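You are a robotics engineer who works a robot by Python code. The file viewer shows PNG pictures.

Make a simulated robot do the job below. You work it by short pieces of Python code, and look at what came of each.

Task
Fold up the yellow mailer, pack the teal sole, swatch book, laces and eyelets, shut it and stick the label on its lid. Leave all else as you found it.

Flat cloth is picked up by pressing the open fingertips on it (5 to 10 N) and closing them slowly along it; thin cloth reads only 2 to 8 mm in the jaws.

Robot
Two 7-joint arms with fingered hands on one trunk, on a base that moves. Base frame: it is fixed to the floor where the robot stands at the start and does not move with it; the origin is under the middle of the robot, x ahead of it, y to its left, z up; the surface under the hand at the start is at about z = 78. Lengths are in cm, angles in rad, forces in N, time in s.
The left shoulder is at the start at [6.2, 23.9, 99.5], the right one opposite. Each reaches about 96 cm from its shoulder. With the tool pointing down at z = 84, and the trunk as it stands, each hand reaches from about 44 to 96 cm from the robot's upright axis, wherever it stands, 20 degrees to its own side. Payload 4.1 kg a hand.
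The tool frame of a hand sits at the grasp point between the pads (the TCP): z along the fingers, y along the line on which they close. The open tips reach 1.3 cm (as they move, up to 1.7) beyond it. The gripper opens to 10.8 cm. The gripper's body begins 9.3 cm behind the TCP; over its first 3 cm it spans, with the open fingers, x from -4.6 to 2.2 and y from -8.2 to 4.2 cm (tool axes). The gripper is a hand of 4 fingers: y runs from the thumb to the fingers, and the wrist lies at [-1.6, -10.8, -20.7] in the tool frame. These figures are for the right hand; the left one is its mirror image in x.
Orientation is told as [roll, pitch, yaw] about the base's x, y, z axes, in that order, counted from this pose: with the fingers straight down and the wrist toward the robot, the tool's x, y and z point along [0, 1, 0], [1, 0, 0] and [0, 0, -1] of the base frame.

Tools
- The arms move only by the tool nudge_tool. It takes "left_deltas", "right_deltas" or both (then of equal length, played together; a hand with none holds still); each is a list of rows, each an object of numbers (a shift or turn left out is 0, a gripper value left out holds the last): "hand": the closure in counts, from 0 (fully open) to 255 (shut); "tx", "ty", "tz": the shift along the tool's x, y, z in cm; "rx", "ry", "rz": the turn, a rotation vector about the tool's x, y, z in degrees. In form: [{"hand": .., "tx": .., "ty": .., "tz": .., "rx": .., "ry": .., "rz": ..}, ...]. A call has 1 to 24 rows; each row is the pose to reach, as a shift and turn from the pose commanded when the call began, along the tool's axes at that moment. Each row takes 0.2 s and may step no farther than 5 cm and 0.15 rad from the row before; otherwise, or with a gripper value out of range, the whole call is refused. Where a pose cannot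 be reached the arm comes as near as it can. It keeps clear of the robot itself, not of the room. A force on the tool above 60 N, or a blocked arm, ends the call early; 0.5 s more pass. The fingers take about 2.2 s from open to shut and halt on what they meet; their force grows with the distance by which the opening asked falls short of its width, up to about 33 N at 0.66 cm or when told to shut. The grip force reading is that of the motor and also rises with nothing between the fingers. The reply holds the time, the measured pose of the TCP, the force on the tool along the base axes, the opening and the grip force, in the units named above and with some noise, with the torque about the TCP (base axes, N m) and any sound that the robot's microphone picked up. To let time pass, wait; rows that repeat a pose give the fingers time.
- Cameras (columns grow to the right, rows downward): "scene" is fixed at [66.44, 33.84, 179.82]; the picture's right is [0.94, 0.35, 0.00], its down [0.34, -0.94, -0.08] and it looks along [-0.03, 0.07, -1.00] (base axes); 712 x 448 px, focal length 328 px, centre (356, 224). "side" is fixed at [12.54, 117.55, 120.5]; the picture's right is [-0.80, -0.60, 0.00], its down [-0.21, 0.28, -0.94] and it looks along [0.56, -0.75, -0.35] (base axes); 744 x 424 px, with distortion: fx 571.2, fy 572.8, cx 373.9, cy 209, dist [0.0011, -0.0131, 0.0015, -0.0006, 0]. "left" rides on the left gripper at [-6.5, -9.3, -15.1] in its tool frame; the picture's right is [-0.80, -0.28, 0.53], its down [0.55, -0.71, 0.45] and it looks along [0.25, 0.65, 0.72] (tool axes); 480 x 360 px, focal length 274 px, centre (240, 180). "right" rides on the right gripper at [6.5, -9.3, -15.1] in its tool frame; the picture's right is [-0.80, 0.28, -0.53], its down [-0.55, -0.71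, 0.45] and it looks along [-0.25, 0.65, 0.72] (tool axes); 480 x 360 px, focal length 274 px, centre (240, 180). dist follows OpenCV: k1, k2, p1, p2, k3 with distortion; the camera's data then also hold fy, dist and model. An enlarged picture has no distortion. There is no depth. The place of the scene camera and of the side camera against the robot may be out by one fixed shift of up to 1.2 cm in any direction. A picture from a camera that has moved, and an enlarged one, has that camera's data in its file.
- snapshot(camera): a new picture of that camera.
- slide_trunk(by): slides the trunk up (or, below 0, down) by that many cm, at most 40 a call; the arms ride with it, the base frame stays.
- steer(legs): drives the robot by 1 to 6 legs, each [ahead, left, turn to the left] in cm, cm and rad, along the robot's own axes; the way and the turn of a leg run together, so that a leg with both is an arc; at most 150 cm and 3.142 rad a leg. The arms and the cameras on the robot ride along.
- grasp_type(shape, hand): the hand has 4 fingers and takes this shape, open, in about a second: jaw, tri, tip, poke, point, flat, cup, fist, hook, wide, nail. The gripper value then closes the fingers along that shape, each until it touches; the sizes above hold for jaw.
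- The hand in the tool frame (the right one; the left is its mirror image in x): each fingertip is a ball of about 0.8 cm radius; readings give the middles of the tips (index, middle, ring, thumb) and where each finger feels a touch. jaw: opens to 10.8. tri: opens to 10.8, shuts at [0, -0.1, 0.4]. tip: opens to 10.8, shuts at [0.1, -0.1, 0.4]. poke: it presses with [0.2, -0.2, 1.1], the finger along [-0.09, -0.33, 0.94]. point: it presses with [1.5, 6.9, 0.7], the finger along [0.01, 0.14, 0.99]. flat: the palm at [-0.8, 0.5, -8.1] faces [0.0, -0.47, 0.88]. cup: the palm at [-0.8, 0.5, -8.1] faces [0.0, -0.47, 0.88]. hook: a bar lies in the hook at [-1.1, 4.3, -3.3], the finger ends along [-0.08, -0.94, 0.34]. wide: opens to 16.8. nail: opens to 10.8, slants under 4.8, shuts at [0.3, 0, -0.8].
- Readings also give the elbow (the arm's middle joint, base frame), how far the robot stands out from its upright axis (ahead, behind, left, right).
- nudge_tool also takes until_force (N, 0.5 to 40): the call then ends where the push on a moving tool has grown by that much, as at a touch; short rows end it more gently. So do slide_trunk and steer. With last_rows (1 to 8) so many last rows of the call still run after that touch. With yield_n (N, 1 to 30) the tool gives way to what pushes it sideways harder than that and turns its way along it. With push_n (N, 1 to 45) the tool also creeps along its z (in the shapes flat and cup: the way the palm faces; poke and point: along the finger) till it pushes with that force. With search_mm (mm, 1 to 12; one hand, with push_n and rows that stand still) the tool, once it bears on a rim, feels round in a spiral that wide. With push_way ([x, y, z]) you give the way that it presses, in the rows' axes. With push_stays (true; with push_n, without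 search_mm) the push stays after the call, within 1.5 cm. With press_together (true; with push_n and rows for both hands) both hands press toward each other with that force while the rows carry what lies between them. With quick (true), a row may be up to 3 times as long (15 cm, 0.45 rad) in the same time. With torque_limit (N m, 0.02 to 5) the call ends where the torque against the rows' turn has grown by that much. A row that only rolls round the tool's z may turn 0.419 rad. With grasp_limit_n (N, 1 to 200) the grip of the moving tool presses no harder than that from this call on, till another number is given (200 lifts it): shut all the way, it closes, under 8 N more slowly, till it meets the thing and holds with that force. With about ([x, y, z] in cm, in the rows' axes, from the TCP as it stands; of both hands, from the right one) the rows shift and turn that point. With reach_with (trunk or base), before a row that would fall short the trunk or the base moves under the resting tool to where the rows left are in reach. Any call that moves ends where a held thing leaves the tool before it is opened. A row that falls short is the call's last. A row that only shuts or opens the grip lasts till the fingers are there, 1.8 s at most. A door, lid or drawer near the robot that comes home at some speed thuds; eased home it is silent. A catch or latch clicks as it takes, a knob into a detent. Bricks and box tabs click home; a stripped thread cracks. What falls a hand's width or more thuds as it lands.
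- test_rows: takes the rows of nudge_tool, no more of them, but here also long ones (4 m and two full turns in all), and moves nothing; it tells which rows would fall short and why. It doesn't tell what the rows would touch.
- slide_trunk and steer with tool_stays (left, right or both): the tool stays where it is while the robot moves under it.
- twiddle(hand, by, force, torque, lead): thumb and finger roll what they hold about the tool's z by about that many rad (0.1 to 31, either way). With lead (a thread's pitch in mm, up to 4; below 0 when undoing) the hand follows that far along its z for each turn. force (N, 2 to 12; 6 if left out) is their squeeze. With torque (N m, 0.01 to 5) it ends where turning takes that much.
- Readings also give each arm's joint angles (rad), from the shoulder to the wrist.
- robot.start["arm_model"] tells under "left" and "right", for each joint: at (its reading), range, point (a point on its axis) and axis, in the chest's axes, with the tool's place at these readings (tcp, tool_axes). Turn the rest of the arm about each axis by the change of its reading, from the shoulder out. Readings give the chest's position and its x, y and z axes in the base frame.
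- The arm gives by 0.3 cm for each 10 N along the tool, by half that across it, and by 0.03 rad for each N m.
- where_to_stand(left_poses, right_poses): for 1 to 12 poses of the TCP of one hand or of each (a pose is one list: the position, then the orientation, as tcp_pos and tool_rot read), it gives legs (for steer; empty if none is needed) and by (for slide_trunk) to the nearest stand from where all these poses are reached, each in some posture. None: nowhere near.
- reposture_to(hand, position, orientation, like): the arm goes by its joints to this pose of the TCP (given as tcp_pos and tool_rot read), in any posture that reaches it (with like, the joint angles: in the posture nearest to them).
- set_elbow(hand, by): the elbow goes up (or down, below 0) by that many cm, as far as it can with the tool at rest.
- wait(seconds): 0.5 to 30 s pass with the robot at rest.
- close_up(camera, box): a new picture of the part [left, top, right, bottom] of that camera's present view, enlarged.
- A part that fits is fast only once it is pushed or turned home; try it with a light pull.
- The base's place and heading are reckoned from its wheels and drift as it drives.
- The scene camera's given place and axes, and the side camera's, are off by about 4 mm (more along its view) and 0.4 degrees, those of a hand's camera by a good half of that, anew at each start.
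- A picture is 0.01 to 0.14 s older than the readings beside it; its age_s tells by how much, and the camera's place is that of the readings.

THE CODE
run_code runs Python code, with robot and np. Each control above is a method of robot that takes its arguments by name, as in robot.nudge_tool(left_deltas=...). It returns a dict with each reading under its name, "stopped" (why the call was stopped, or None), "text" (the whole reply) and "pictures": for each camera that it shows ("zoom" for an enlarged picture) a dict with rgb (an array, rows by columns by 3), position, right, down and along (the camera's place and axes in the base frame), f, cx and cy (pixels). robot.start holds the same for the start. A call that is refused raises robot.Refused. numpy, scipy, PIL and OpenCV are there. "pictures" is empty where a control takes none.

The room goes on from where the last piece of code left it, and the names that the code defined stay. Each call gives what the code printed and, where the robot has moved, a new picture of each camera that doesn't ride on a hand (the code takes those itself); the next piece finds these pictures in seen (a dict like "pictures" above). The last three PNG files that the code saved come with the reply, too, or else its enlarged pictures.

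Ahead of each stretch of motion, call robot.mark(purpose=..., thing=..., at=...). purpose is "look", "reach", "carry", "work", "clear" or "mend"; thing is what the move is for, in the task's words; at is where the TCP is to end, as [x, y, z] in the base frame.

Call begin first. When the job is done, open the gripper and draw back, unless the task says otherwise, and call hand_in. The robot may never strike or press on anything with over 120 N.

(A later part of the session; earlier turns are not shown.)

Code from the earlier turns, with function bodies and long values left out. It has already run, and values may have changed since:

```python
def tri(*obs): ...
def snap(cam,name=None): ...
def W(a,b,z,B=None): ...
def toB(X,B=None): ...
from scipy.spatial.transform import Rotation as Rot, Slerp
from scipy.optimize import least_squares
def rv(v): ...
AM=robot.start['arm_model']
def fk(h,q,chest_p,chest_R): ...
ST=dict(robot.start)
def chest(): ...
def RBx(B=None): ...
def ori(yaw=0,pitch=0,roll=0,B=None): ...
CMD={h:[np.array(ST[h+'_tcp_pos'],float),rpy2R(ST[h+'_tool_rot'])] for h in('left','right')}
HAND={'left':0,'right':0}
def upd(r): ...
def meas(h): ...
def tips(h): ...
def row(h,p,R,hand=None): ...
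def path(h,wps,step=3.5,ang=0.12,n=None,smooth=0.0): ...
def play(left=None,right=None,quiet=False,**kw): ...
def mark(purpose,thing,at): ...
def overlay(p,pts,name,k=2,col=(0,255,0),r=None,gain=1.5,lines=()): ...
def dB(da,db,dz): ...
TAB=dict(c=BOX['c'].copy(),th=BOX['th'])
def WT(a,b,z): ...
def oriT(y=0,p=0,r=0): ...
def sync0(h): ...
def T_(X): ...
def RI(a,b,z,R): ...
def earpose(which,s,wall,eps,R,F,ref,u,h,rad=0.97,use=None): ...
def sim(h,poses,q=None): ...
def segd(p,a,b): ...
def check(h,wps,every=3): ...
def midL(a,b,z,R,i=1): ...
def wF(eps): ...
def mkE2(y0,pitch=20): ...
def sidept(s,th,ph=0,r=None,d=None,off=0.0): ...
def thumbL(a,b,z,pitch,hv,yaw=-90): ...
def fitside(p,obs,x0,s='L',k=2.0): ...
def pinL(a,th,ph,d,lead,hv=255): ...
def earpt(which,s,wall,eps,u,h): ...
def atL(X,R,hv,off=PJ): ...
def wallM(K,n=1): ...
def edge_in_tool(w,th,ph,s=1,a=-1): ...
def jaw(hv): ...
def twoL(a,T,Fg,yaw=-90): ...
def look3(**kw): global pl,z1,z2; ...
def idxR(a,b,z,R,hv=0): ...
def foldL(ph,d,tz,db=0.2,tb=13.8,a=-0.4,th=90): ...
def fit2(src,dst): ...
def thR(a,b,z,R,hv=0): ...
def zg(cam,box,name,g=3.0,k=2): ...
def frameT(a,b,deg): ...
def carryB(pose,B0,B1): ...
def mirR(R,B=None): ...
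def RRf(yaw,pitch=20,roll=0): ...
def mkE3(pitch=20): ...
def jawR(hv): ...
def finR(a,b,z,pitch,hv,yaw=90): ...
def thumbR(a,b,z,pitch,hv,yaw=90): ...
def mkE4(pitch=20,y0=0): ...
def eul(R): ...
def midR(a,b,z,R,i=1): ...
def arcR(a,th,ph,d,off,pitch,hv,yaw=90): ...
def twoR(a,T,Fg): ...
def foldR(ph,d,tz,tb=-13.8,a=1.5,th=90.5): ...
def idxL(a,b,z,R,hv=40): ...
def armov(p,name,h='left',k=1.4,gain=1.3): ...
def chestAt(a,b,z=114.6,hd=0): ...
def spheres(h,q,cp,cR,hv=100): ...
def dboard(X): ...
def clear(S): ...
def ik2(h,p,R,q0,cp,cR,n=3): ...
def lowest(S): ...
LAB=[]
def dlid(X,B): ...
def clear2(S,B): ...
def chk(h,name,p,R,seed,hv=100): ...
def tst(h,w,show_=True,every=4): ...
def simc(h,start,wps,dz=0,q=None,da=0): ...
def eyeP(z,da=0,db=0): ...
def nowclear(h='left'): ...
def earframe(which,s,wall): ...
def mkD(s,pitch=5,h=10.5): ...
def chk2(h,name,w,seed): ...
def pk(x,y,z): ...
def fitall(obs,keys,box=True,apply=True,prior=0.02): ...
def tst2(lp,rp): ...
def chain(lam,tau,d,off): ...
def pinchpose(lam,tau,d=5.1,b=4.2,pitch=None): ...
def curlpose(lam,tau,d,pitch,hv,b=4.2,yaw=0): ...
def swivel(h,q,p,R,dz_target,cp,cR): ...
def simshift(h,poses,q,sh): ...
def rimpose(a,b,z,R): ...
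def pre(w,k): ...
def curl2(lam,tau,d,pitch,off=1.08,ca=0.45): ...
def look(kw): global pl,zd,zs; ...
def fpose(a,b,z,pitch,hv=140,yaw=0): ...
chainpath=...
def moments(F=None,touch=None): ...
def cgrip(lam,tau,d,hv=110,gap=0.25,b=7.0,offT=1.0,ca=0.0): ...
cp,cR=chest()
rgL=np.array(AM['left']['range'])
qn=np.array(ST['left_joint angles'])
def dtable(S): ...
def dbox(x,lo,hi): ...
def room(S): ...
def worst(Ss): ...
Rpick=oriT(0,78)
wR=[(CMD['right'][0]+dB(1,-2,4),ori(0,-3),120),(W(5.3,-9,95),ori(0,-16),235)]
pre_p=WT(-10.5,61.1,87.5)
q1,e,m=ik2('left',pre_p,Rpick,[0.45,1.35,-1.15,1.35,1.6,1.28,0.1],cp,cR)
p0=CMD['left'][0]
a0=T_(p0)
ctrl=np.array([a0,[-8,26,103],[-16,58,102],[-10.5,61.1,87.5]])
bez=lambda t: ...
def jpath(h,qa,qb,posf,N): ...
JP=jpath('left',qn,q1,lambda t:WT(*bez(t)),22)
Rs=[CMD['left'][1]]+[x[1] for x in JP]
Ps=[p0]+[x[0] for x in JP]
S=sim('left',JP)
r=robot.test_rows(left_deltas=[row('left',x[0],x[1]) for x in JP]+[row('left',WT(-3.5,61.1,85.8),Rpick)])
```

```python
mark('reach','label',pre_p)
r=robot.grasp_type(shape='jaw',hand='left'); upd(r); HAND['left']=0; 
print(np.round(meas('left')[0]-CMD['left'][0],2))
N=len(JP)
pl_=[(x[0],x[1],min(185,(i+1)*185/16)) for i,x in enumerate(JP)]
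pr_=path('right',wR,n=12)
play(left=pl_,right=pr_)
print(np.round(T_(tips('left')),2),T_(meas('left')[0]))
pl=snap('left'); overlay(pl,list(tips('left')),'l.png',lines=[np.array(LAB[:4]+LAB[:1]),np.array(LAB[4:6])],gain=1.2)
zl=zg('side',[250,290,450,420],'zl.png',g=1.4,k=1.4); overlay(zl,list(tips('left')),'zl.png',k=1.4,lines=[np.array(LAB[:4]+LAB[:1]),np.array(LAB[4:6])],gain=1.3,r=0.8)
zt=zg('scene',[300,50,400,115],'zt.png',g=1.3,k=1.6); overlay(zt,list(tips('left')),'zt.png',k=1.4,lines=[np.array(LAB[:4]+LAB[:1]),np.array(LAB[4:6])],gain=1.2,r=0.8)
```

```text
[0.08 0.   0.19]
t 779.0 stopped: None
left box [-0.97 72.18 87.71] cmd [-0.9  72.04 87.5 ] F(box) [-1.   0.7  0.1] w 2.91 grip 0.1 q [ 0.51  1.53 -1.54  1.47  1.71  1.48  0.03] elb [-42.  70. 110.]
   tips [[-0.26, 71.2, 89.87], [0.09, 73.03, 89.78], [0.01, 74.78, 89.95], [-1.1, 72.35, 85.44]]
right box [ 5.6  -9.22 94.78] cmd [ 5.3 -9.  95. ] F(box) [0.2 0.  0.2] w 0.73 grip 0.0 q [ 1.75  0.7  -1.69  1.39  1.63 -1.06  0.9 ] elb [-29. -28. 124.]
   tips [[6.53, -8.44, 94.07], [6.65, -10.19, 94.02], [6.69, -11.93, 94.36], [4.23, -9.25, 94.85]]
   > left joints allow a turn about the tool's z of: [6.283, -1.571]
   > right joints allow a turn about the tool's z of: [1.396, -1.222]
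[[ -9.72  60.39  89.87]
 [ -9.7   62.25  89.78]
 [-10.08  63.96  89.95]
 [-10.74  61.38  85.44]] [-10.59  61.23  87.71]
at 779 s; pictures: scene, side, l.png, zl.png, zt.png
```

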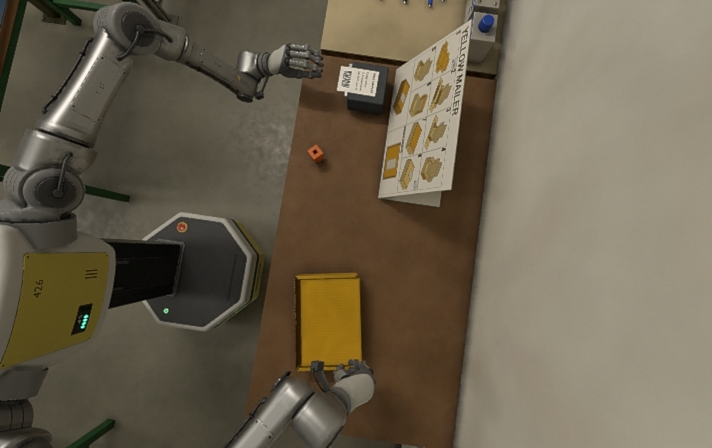

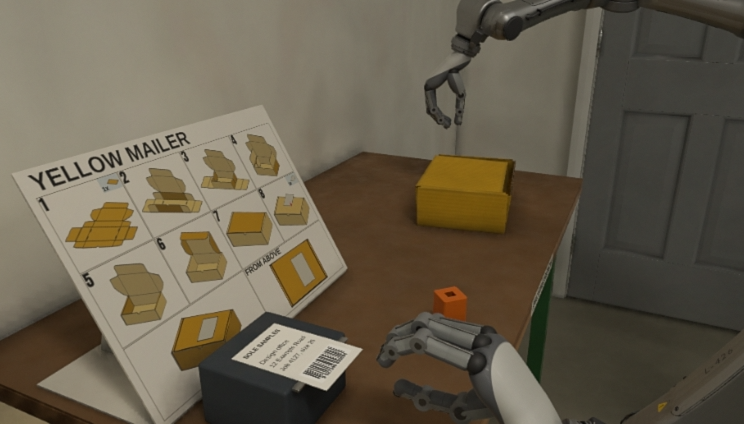

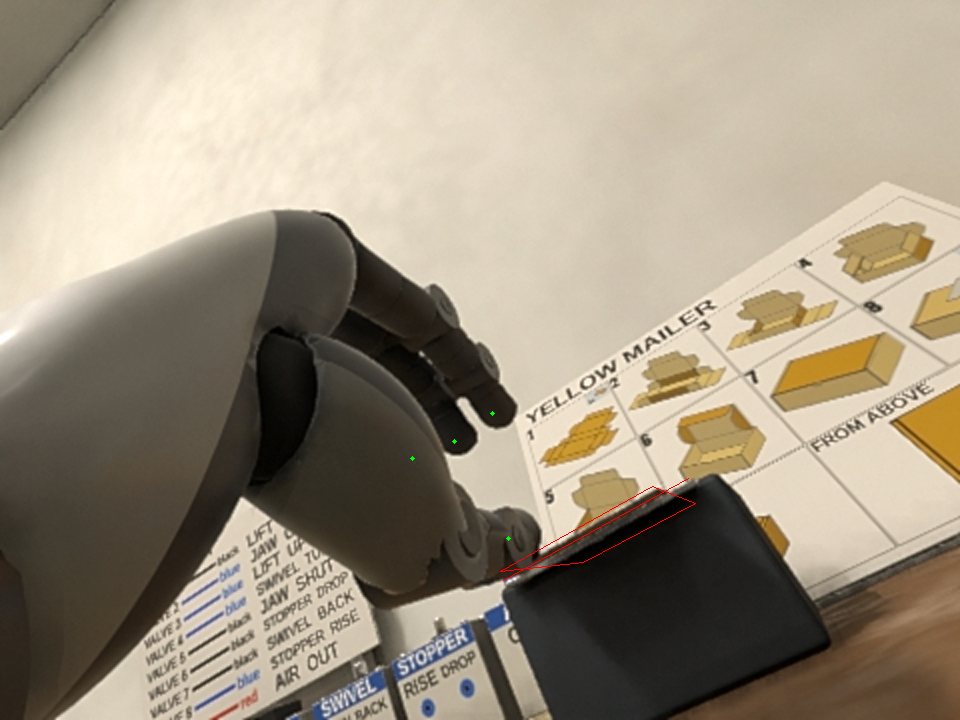

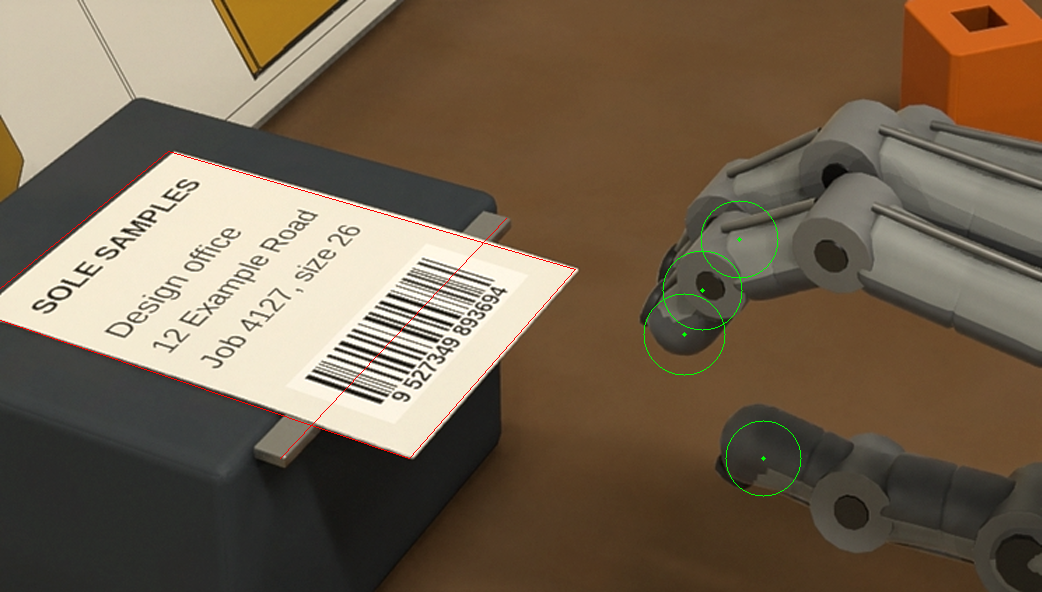

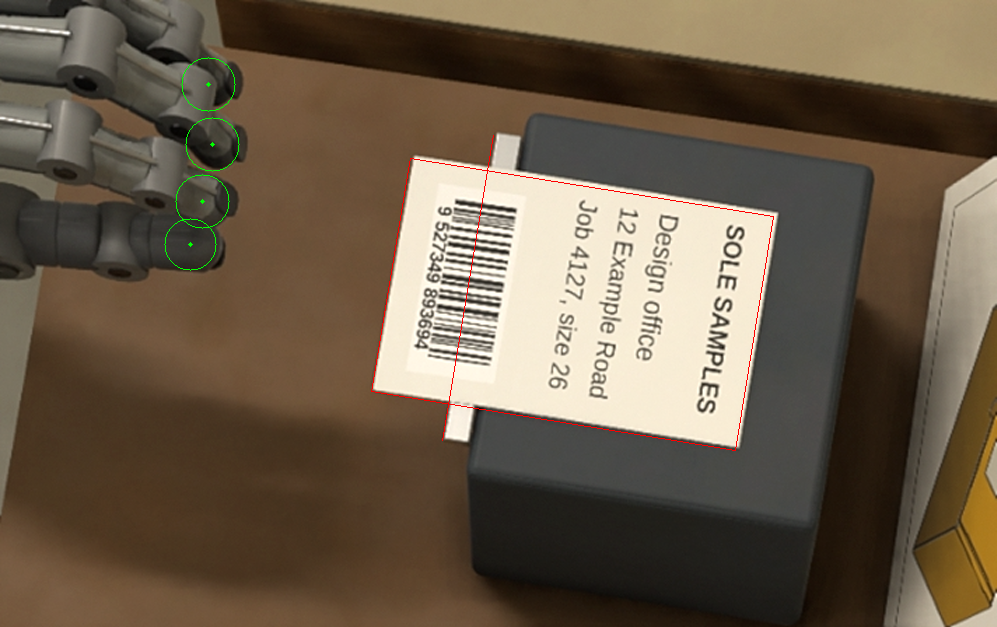

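```python
z2=zg('left',[235,220,375,310],'z2.png',g=1.6,k=2)
L0=np.array(LAB[:4]+LAB[:1])
overlay(z2,list(tips('left')),'z2.png',k=2.4,lines=[L0,np.array(LAB[4:6])],gain=1.6,r=0.8)
print(T_(np.array(z2['position'])))
zc=zg('side',[410,145,540,245],'zc.png',g=1.8,k=1.4)
```

```text
[-27.34  54.66  81.76]
at 779 s; pictures: z2.png, zc.png
```

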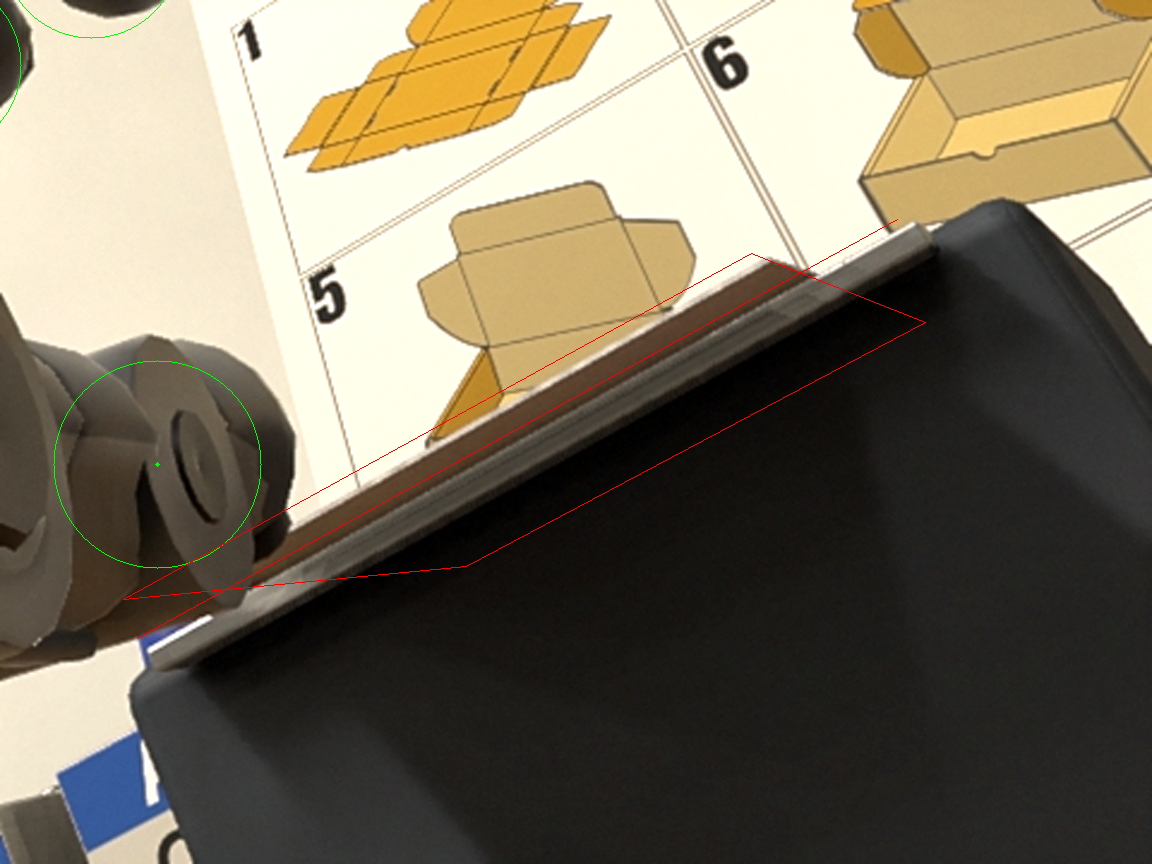

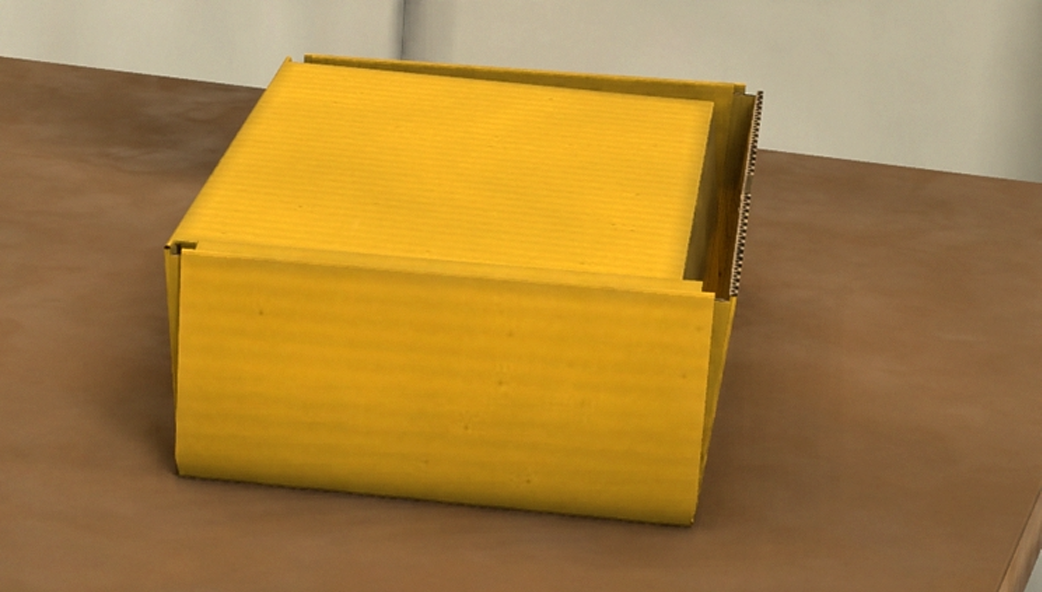

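```python
sync0('left'); Rp=CMD['left'][1]
pk=WT(-3.45,61.0,85.72)
mark('reach','label',pk)
pp=chainpath('left',([(WT(-7.0,61.0,85.9),Rp,195)],dict(n=3)),([(pk,Rp,205)],dict(n=4)))
play(left=pp)
print(np.round(T_(tips('left')),2),T_(meas('left')[0]))
zl=zg('side',[300,320,420,400],'zl.png',g=1.4,k=1.4); overlay(zl,list(tips('left')),'zl.png',k=1.4,lines=[L0,np.array(LAB[4:6])],gain=1.3,r=0.8)
z2=zg('left',[200,170,360,290],'z2.png',g=1.6,k=2); overlay(z2,list(tips('left')),'z2.png',k=2,lines=[L0,np.array(LAB[4:6])],gain=1.6,r=0.8)
```

```text
t 780.9 stopped: None
left box [ 6.05 70.59 85.76] cmd [ 6.02 70.71 85.72] F(box) [-0.1  1.  -1.1] w 2.09 grip 0.1 q [ 0.6   1.36 -1.52  1.22  1.71  1.38  0.08] elb [-37.  67. 105.]
   tips [[6.65, 69.71, 87.47], [7.0, 71.41, 87.4], [6.92, 73.17, 87.66], [5.94, 70.68, 83.84]]
   > left joints allow a turn about the tool's z of: [6.283, -1.571]
[[-2.65 60.13 87.47]
 [-2.61 61.85 87.4 ]
 [-2.99 63.58 87.66]
 [-3.53 60.95 83.84]] [-3.4  60.89 85.76]
at 781 s; pictures: scene, side, zl.png, z2.png
```

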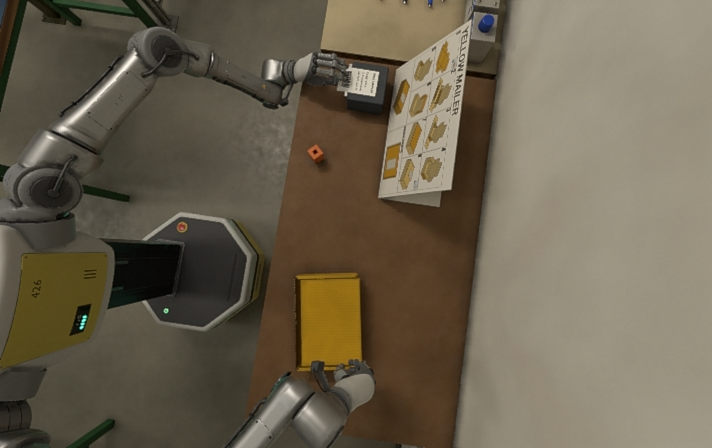

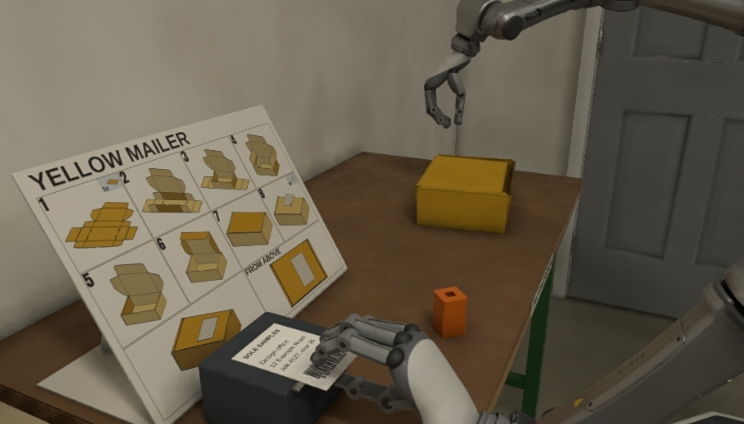

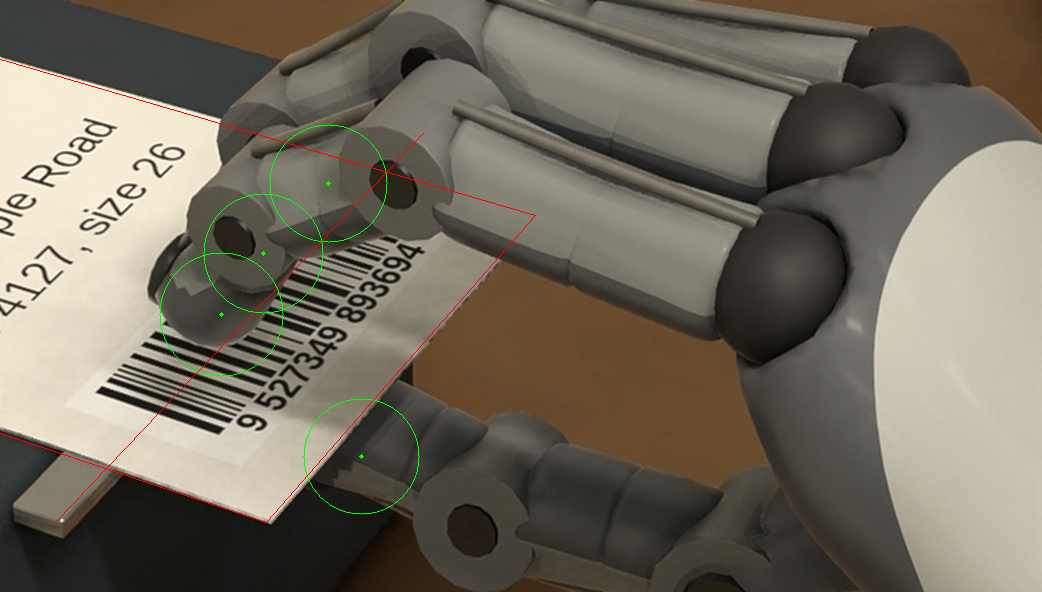

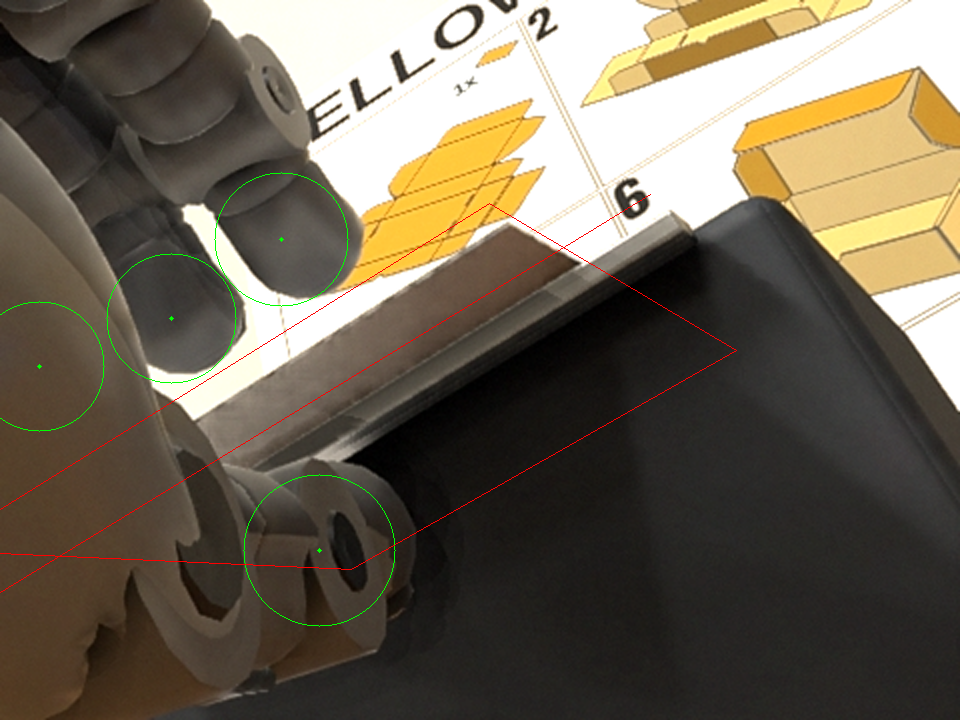

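```python
p0,R0=CMD['left']; p1=p0+np.array([0,0,-0.22])
mark('reach','label',p1)
play(left=[(p1,R0,225),(p1,R0,255),(p1,R0,255),(p1,R0,255),(p1,R0,255)],grasp_limit_n=10)
print(np.round(T_(tips('left')),2),T_(meas('left')[0]))
zl=zg('side',[215,295,395,410],'zl.png',g=1.4,k=1.4); overlay(zl,list(tips('left')),'zl.png',k=1.4,lines=[L0,np.array(LAB[4:6])],gain=1.3)
z2=zg('left',[200,170,360,290],'z2.png',g=1.6,k=2)
```

```text
t 783.2 stopped: None
left box [ 6.25 70.52 85.61] cmd [ 6.02 70.71 85.5 ] F(box) [ 0.5 -0.4  2.9] w 0.0 grip 9.8 q [ 0.6   1.35 -1.52  1.21  1.71  1.38  0.08] elb [-37.  67. 105.]
   tips [[6.66, 69.5, 86.01], [6.87, 71.44, 86.14], [6.91, 73.22, 86.08], [6.34, 70.31, 84.85]]
   > left_mean force: [-0.1, 0.21, 2.85]
   > left_touch: [[-0.91, -0.03, 0.62], [0.97, 0.02, 0.55], [2.77, -0.12, 0.19], [-0.15, -0.12, 0.1]]
   > right_mean force: [0.09, 0.11, -0.13]
   > left joints allow a turn about the tool's z of: [6.283, -1.571]
[[-2.61 59.91 86.01]
 [-2.74 61.86 86.14]
 [-3.01 63.62 86.08]
 [-3.07 60.65 84.85]] [-3.2  60.85 85.61]
at 783 s; pictures: scene, side, zl.png, z2.png
```

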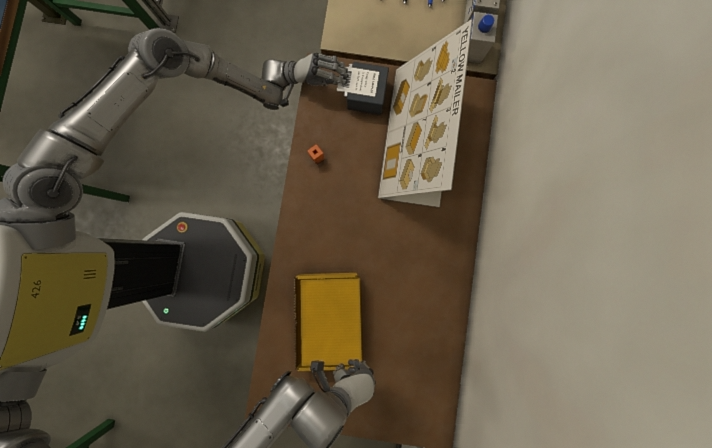

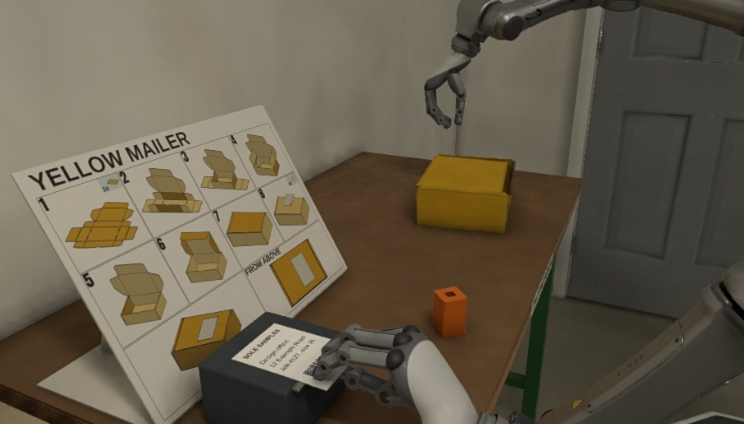

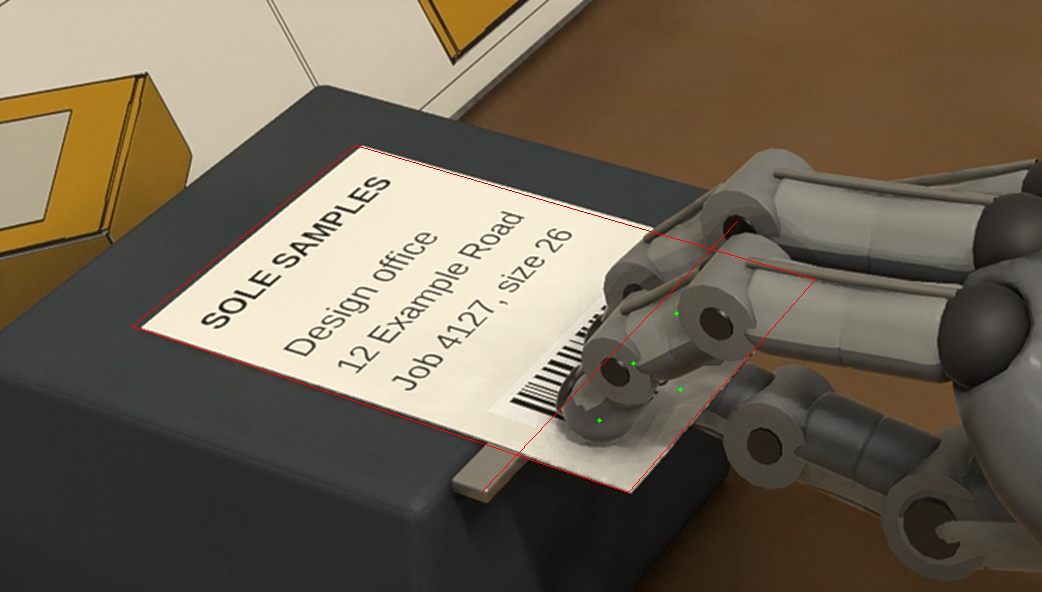

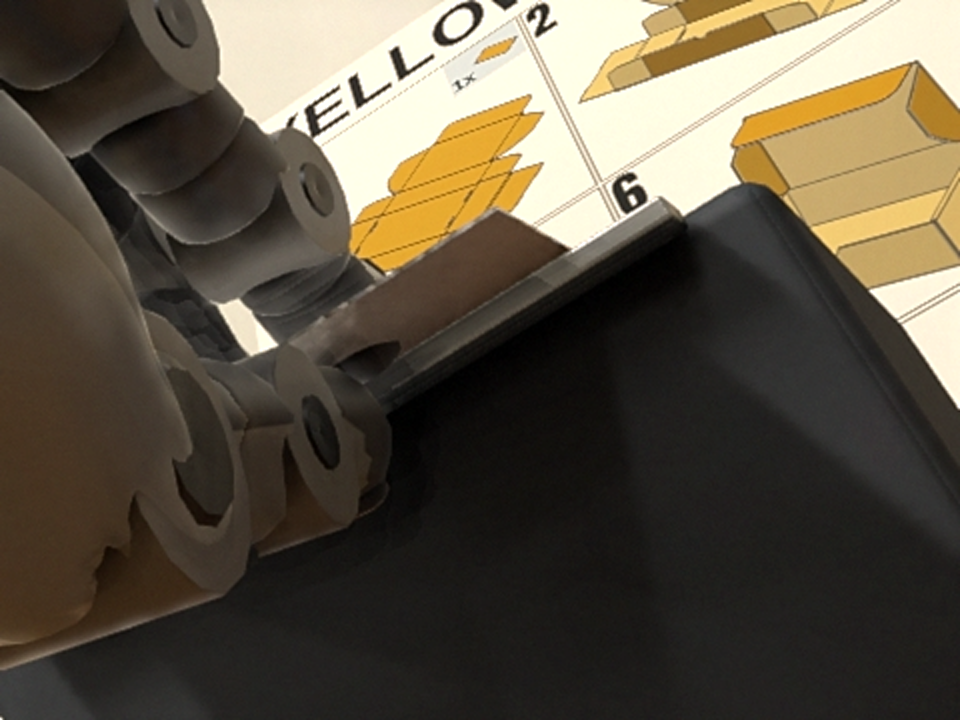

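```python
p0,R0=CMD['left']; dT=lambda a,b,z:RBx(TAB)@np.array([a,b,z],float)
w=[(p0+dT(*d),R0,255) for d in[(0,0,0.5),(0,0,1.2),(-0.1,0,2.2),(-0.4,0,3.5),(-0.9,-0.3,5.0),(-1.6,-1.0,6.5)]]
mark('carry','label',w[-1][0])
play(left=w)
print(np.round(T_(tips('left')),2),T_(meas('left')[0]))
zl=zg('side',[215,250,415,400],'zl.png',g=1.3,k=1.6)
zt=zg('scene',[315,45,400,110],'zt.png',g=1.1,k=1.6)
z2=snap('left','l.png')
```

```text
t 784.9 stopped: None
left box [ 4.54 69.91 92.07] cmd [ 4.27 70.01 92.  ] F(box) [1.  0.  0.4] w 0.0 grip 10.7 q [ 0.61  1.54 -1.48  1.48  1.73  1.33 -0.  ] elb [-40.  70. 111.]
   tips [[4.83, 68.97, 92.29], [5.17, 70.83, 92.59], [5.05, 72.53, 92.28], [4.63, 69.69, 91.31]]
   > left_touch: [[-0.79, -0.12, 0.39], [0.98, -0.09, 0.42], -, [-0.21, -0.06, 0.32]]
   > left joints allow a turn about the tool's z of: [3.316, -1.396]
[[-4.32 59.07 92.29]
 [-4.31 60.96 92.59]
 [-4.73 62.62 92.28]
 [-4.65 59.75 91.31]] [-4.77 59.95 92.07]
at 785 s; pictures: scene, side, zl.png, zt.png, l.png
```

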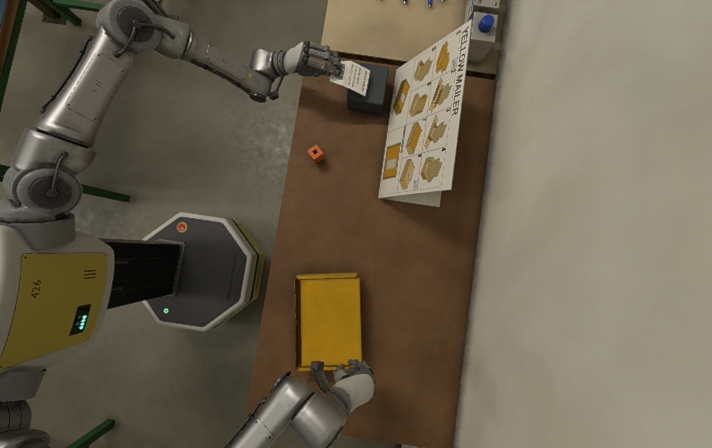

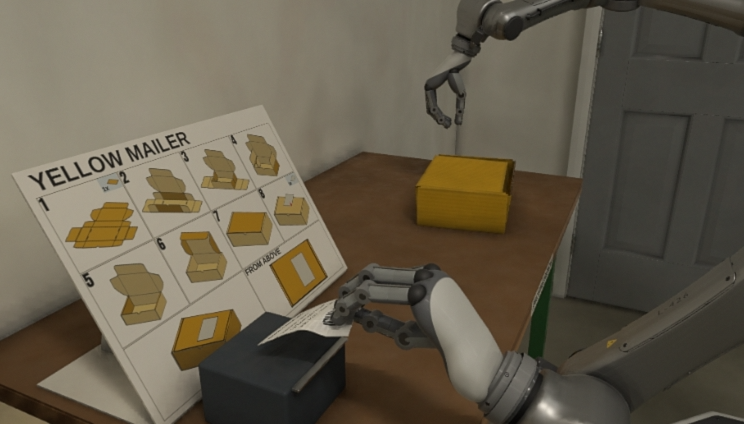

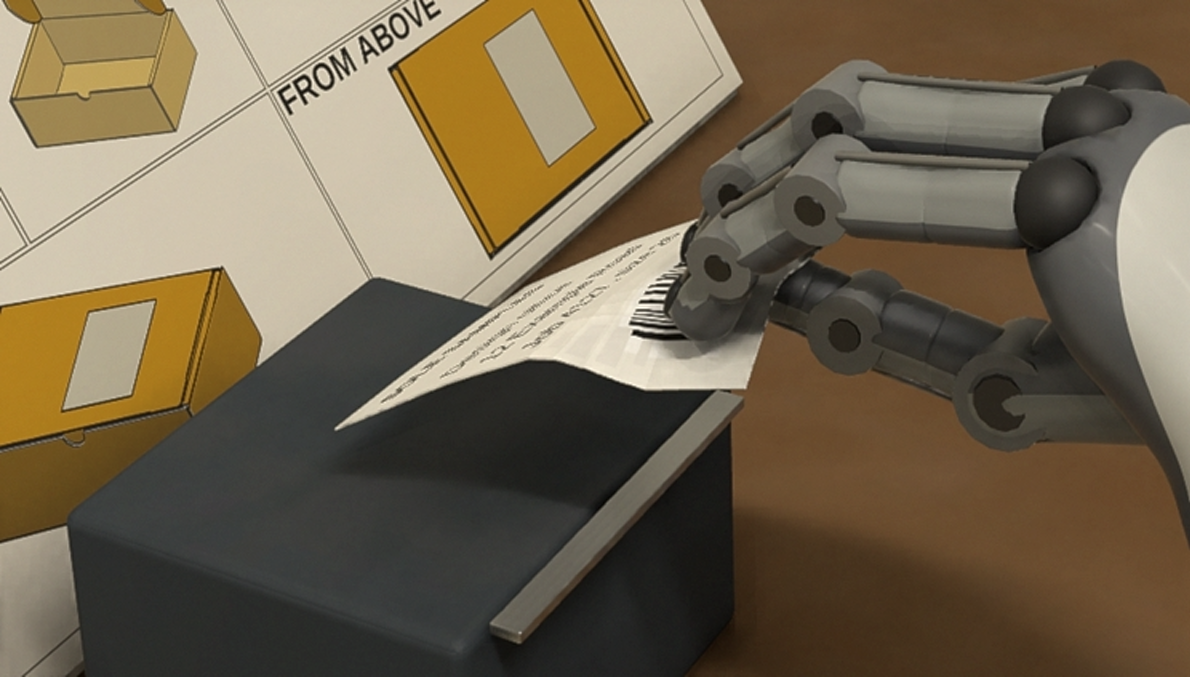

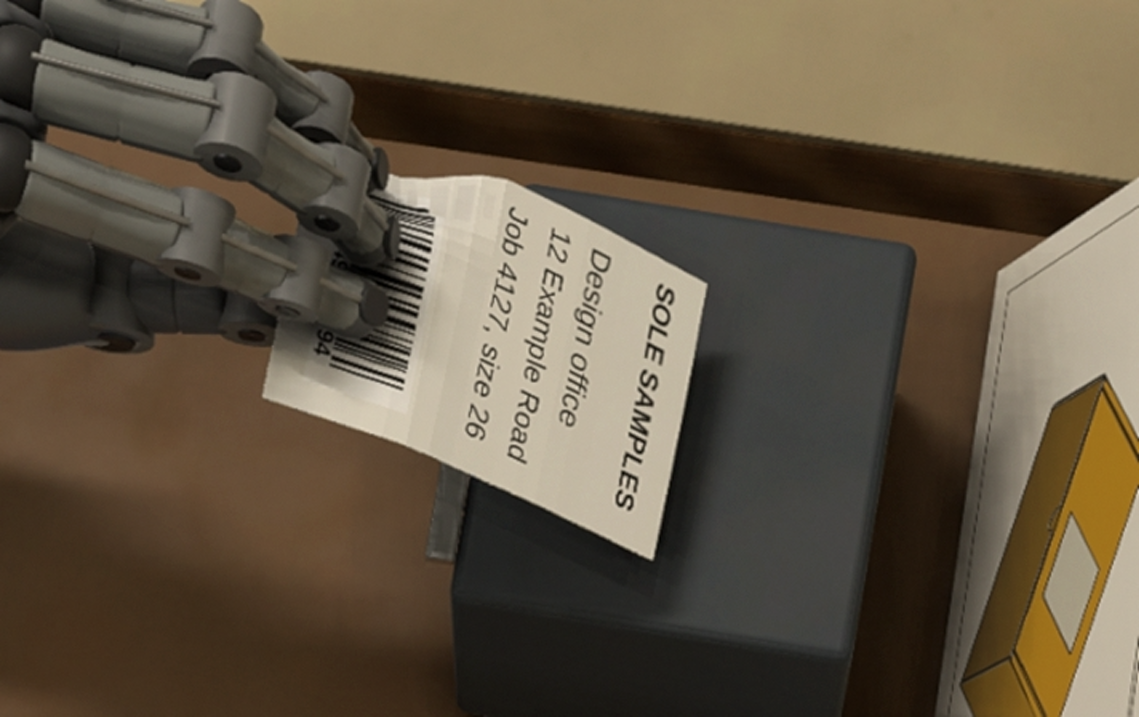

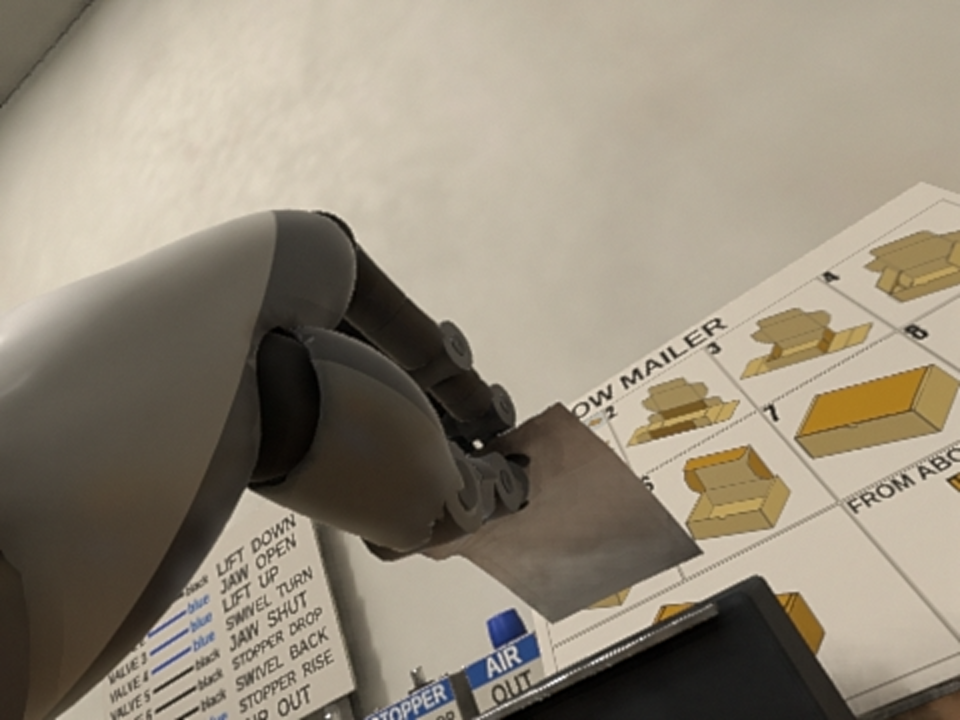

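```python
s=1.6
FLc,e1=tri((zl,335/s,430/s),(zt,706/s,284/s),(z2,548/2,622/2))
FRc,e2=tri((zt,654/s,559/s),(z2,703/2,552/2))
KL,e3=tri((zl,535/s,359/s),(zt,505/s,179/s),(z2,463/2,556/2))
KR,e4=tri((zt,415/s,443/s),(z2,559/2,402/2))
NL,e5=tri((zl,746/s,388/s),(z2,380/2,560/2))
p,R=meas('left')
for n,X,e in(('FL',FLc,e1),('FR',FRc,e2),('KL',KL,e3),('KR',KR,e4),('NL',NL,e5)): print(n,np.round(T_(X)-T_(p),2),np.round(R.T@(X-p),2),e)
Rpl=ori(0,78); a0=T_(CMD['left'][0]); hov=W(-3.0,0,92.3); a3=T_(hov)
ctrl=np.array([a0,[-8,45,97.5],[-5,5,97.5],a3])
sl=Slerp([0,1],Rot.from_matrix([CMD['left'][1],Rpl]))
ts=np.linspace(0,1,25)[1:]; ts=0.5*ts+0.5*(1-np.cos(np.pi*ts))/2
CP=[(WT(*bez(t)),sl(t).as_matrix(),255) for t in ts]
Ps=[CMD['left'][0]]+[x[0] for x in CP]; print(max(np.linalg.norm(Ps[i+1]-Ps[i]) for i in range(24)))
r=robot.test_rows(left_deltas=[row('left',x[0],x[1]) for x in CP[1::2]]+[row('left',W(-3.3,0,88.3),Rpl)]); print(r['text'].split('\n')[0])
S=sim('left',CP+[(W(-3.3,0,88.3),Rpl)])
for s_ in S[::4]: print(np.round(s_[0],2),round(s_[2],2),np.round(T_(s_[1][3]),0))
print(worst([spheres('left',s_[0],cp,cR,255) for s_ in S[:-1]]),room(spheres('left',S[-1][0],cp,cR,255)))
```

```text
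FL [ 9.12  3.8  -4.55] [ 3.79 -2.52  9.88] [array([-5. ,  2.1]), array([-3.3,  2.8]), array([-0.2, -1.2])]
FR [ 8.98 -3.71 -4.93] [-3.72 -2.94  9.82] [array([0. , 3.5]), array([-1.7, -0. ])]
KL [ 3.74  3.89 -1.26] [ 3.88 -0.44  3.93] [array([-6.7,  3. ]), array([-3.7,  4.2]), array([-0.8, -1.7])]
KR [ 2.6  -3.53  1.03] [-3.54  1.56  2.32] [array([ -4.5, -21.2]), array([10.8,  0.2])]
NL [-1.4   3.82 -1.02] [ 3.82 -1.29 -1.15] [array([-1.8, 14.4]), array([ 1.6, -7.3])]
4.426910427177542
every row is in reach
[ 0.61  1.56 -1.48  1.52  1.74  1.33 -0.03] 0.01 [-49.  52. 112.]
[ 0.63  1.63 -1.45  1.84  1.84  1.35 -0.3 ] 0.0 [-50.  52. 115.]
[ 0.7   1.59 -1.41  2.2   2.01  1.41 -0.74] 0.0 [-48.  52. 114.]
[ 0.8   1.27 -1.35  2.39  2.15  1.59 -1.26] 0.0 [-39.  48. 106.]
[ 0.89  0.82 -1.34  2.28  2.15  1.75 -1.62] 0.0 [-30.  36.  98.]
[ 0.94  0.51 -1.34  2.05  2.12  1.79 -1.71] 0.0 [-26.  26.  94.]
[ 0.91  0.36 -1.38  1.83  2.06  1.79 -1.64] 0.0 [-26.  20.  91.]
{'board': (21.0, 'tip'), 'wall': (43.4, 'tip'), 'table': (3.6, 'wrist'), 'block': (6.9, 'hand'), 'printer': (5.3, 'tip'), 'label': (4.4, 'tip'), 'box': (1.3, 'hand')} {'board': (34.7, 'upper'), 'wall': (43.6, 'tip'), 'table': (1.2, 'wrist'), 'block': (16.9, 'upper'), 'printer': (36.0, 'upper'), 'label': (36.2, 'upper'), 'box': (-0.4, 'fing')}
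at 785 s; pictures: scene, side
```

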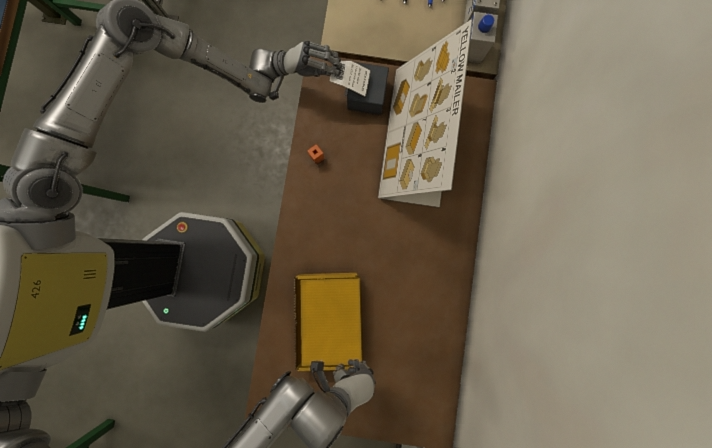

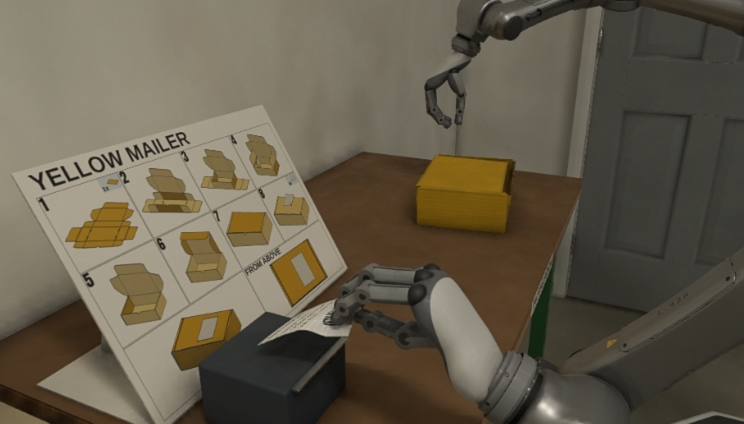

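```python
hov=W(-2.6,0,93.0); ctrl=np.array([a0,[-8,45,97.5],[-5,5,97.5],T_(hov)])
CP=[(WT(*bez(t)),sl(t).as_matrix(),255) for t in ts]
mark('carry','label',hov)
play(left=CP)
zs=zg('scene',[280,265,380,380],'zs.png',g=1.2,k=2)
zd=zg('side',[405,120,565,240],'zd.png',g=1.5,k=1.6)
pr=snap('right','r.png')
```

```text
t 790.3 stopped: None
left box [-2.52 -0.2  92.98] cmd [-2.6 -0.  93. ] F(box) [ 0.3 -0.  -0.5] w 0.0 grip 9.4 q [ 0.9   0.38 -1.26  1.92  2.07  1.71 -1.76] elb [-24.  36.  91.]
   tips [[-2.01, -1.03, 93.28], [-2.06, 0.81, 93.51], [-2.47, 2.47, 93.21], [-2.39, -0.4, 92.22]]
   > left_touch: [[-0.78, -0.11, 0.4], [1.05, 0.04, 0.38], -, [-0.15, -0.15, 0.38]]
   > left joints allow a turn about the tool's z of: [1.222, -1.745]
at 790 s; pictures: scene, side, zs.png, zd.png, r.png
```

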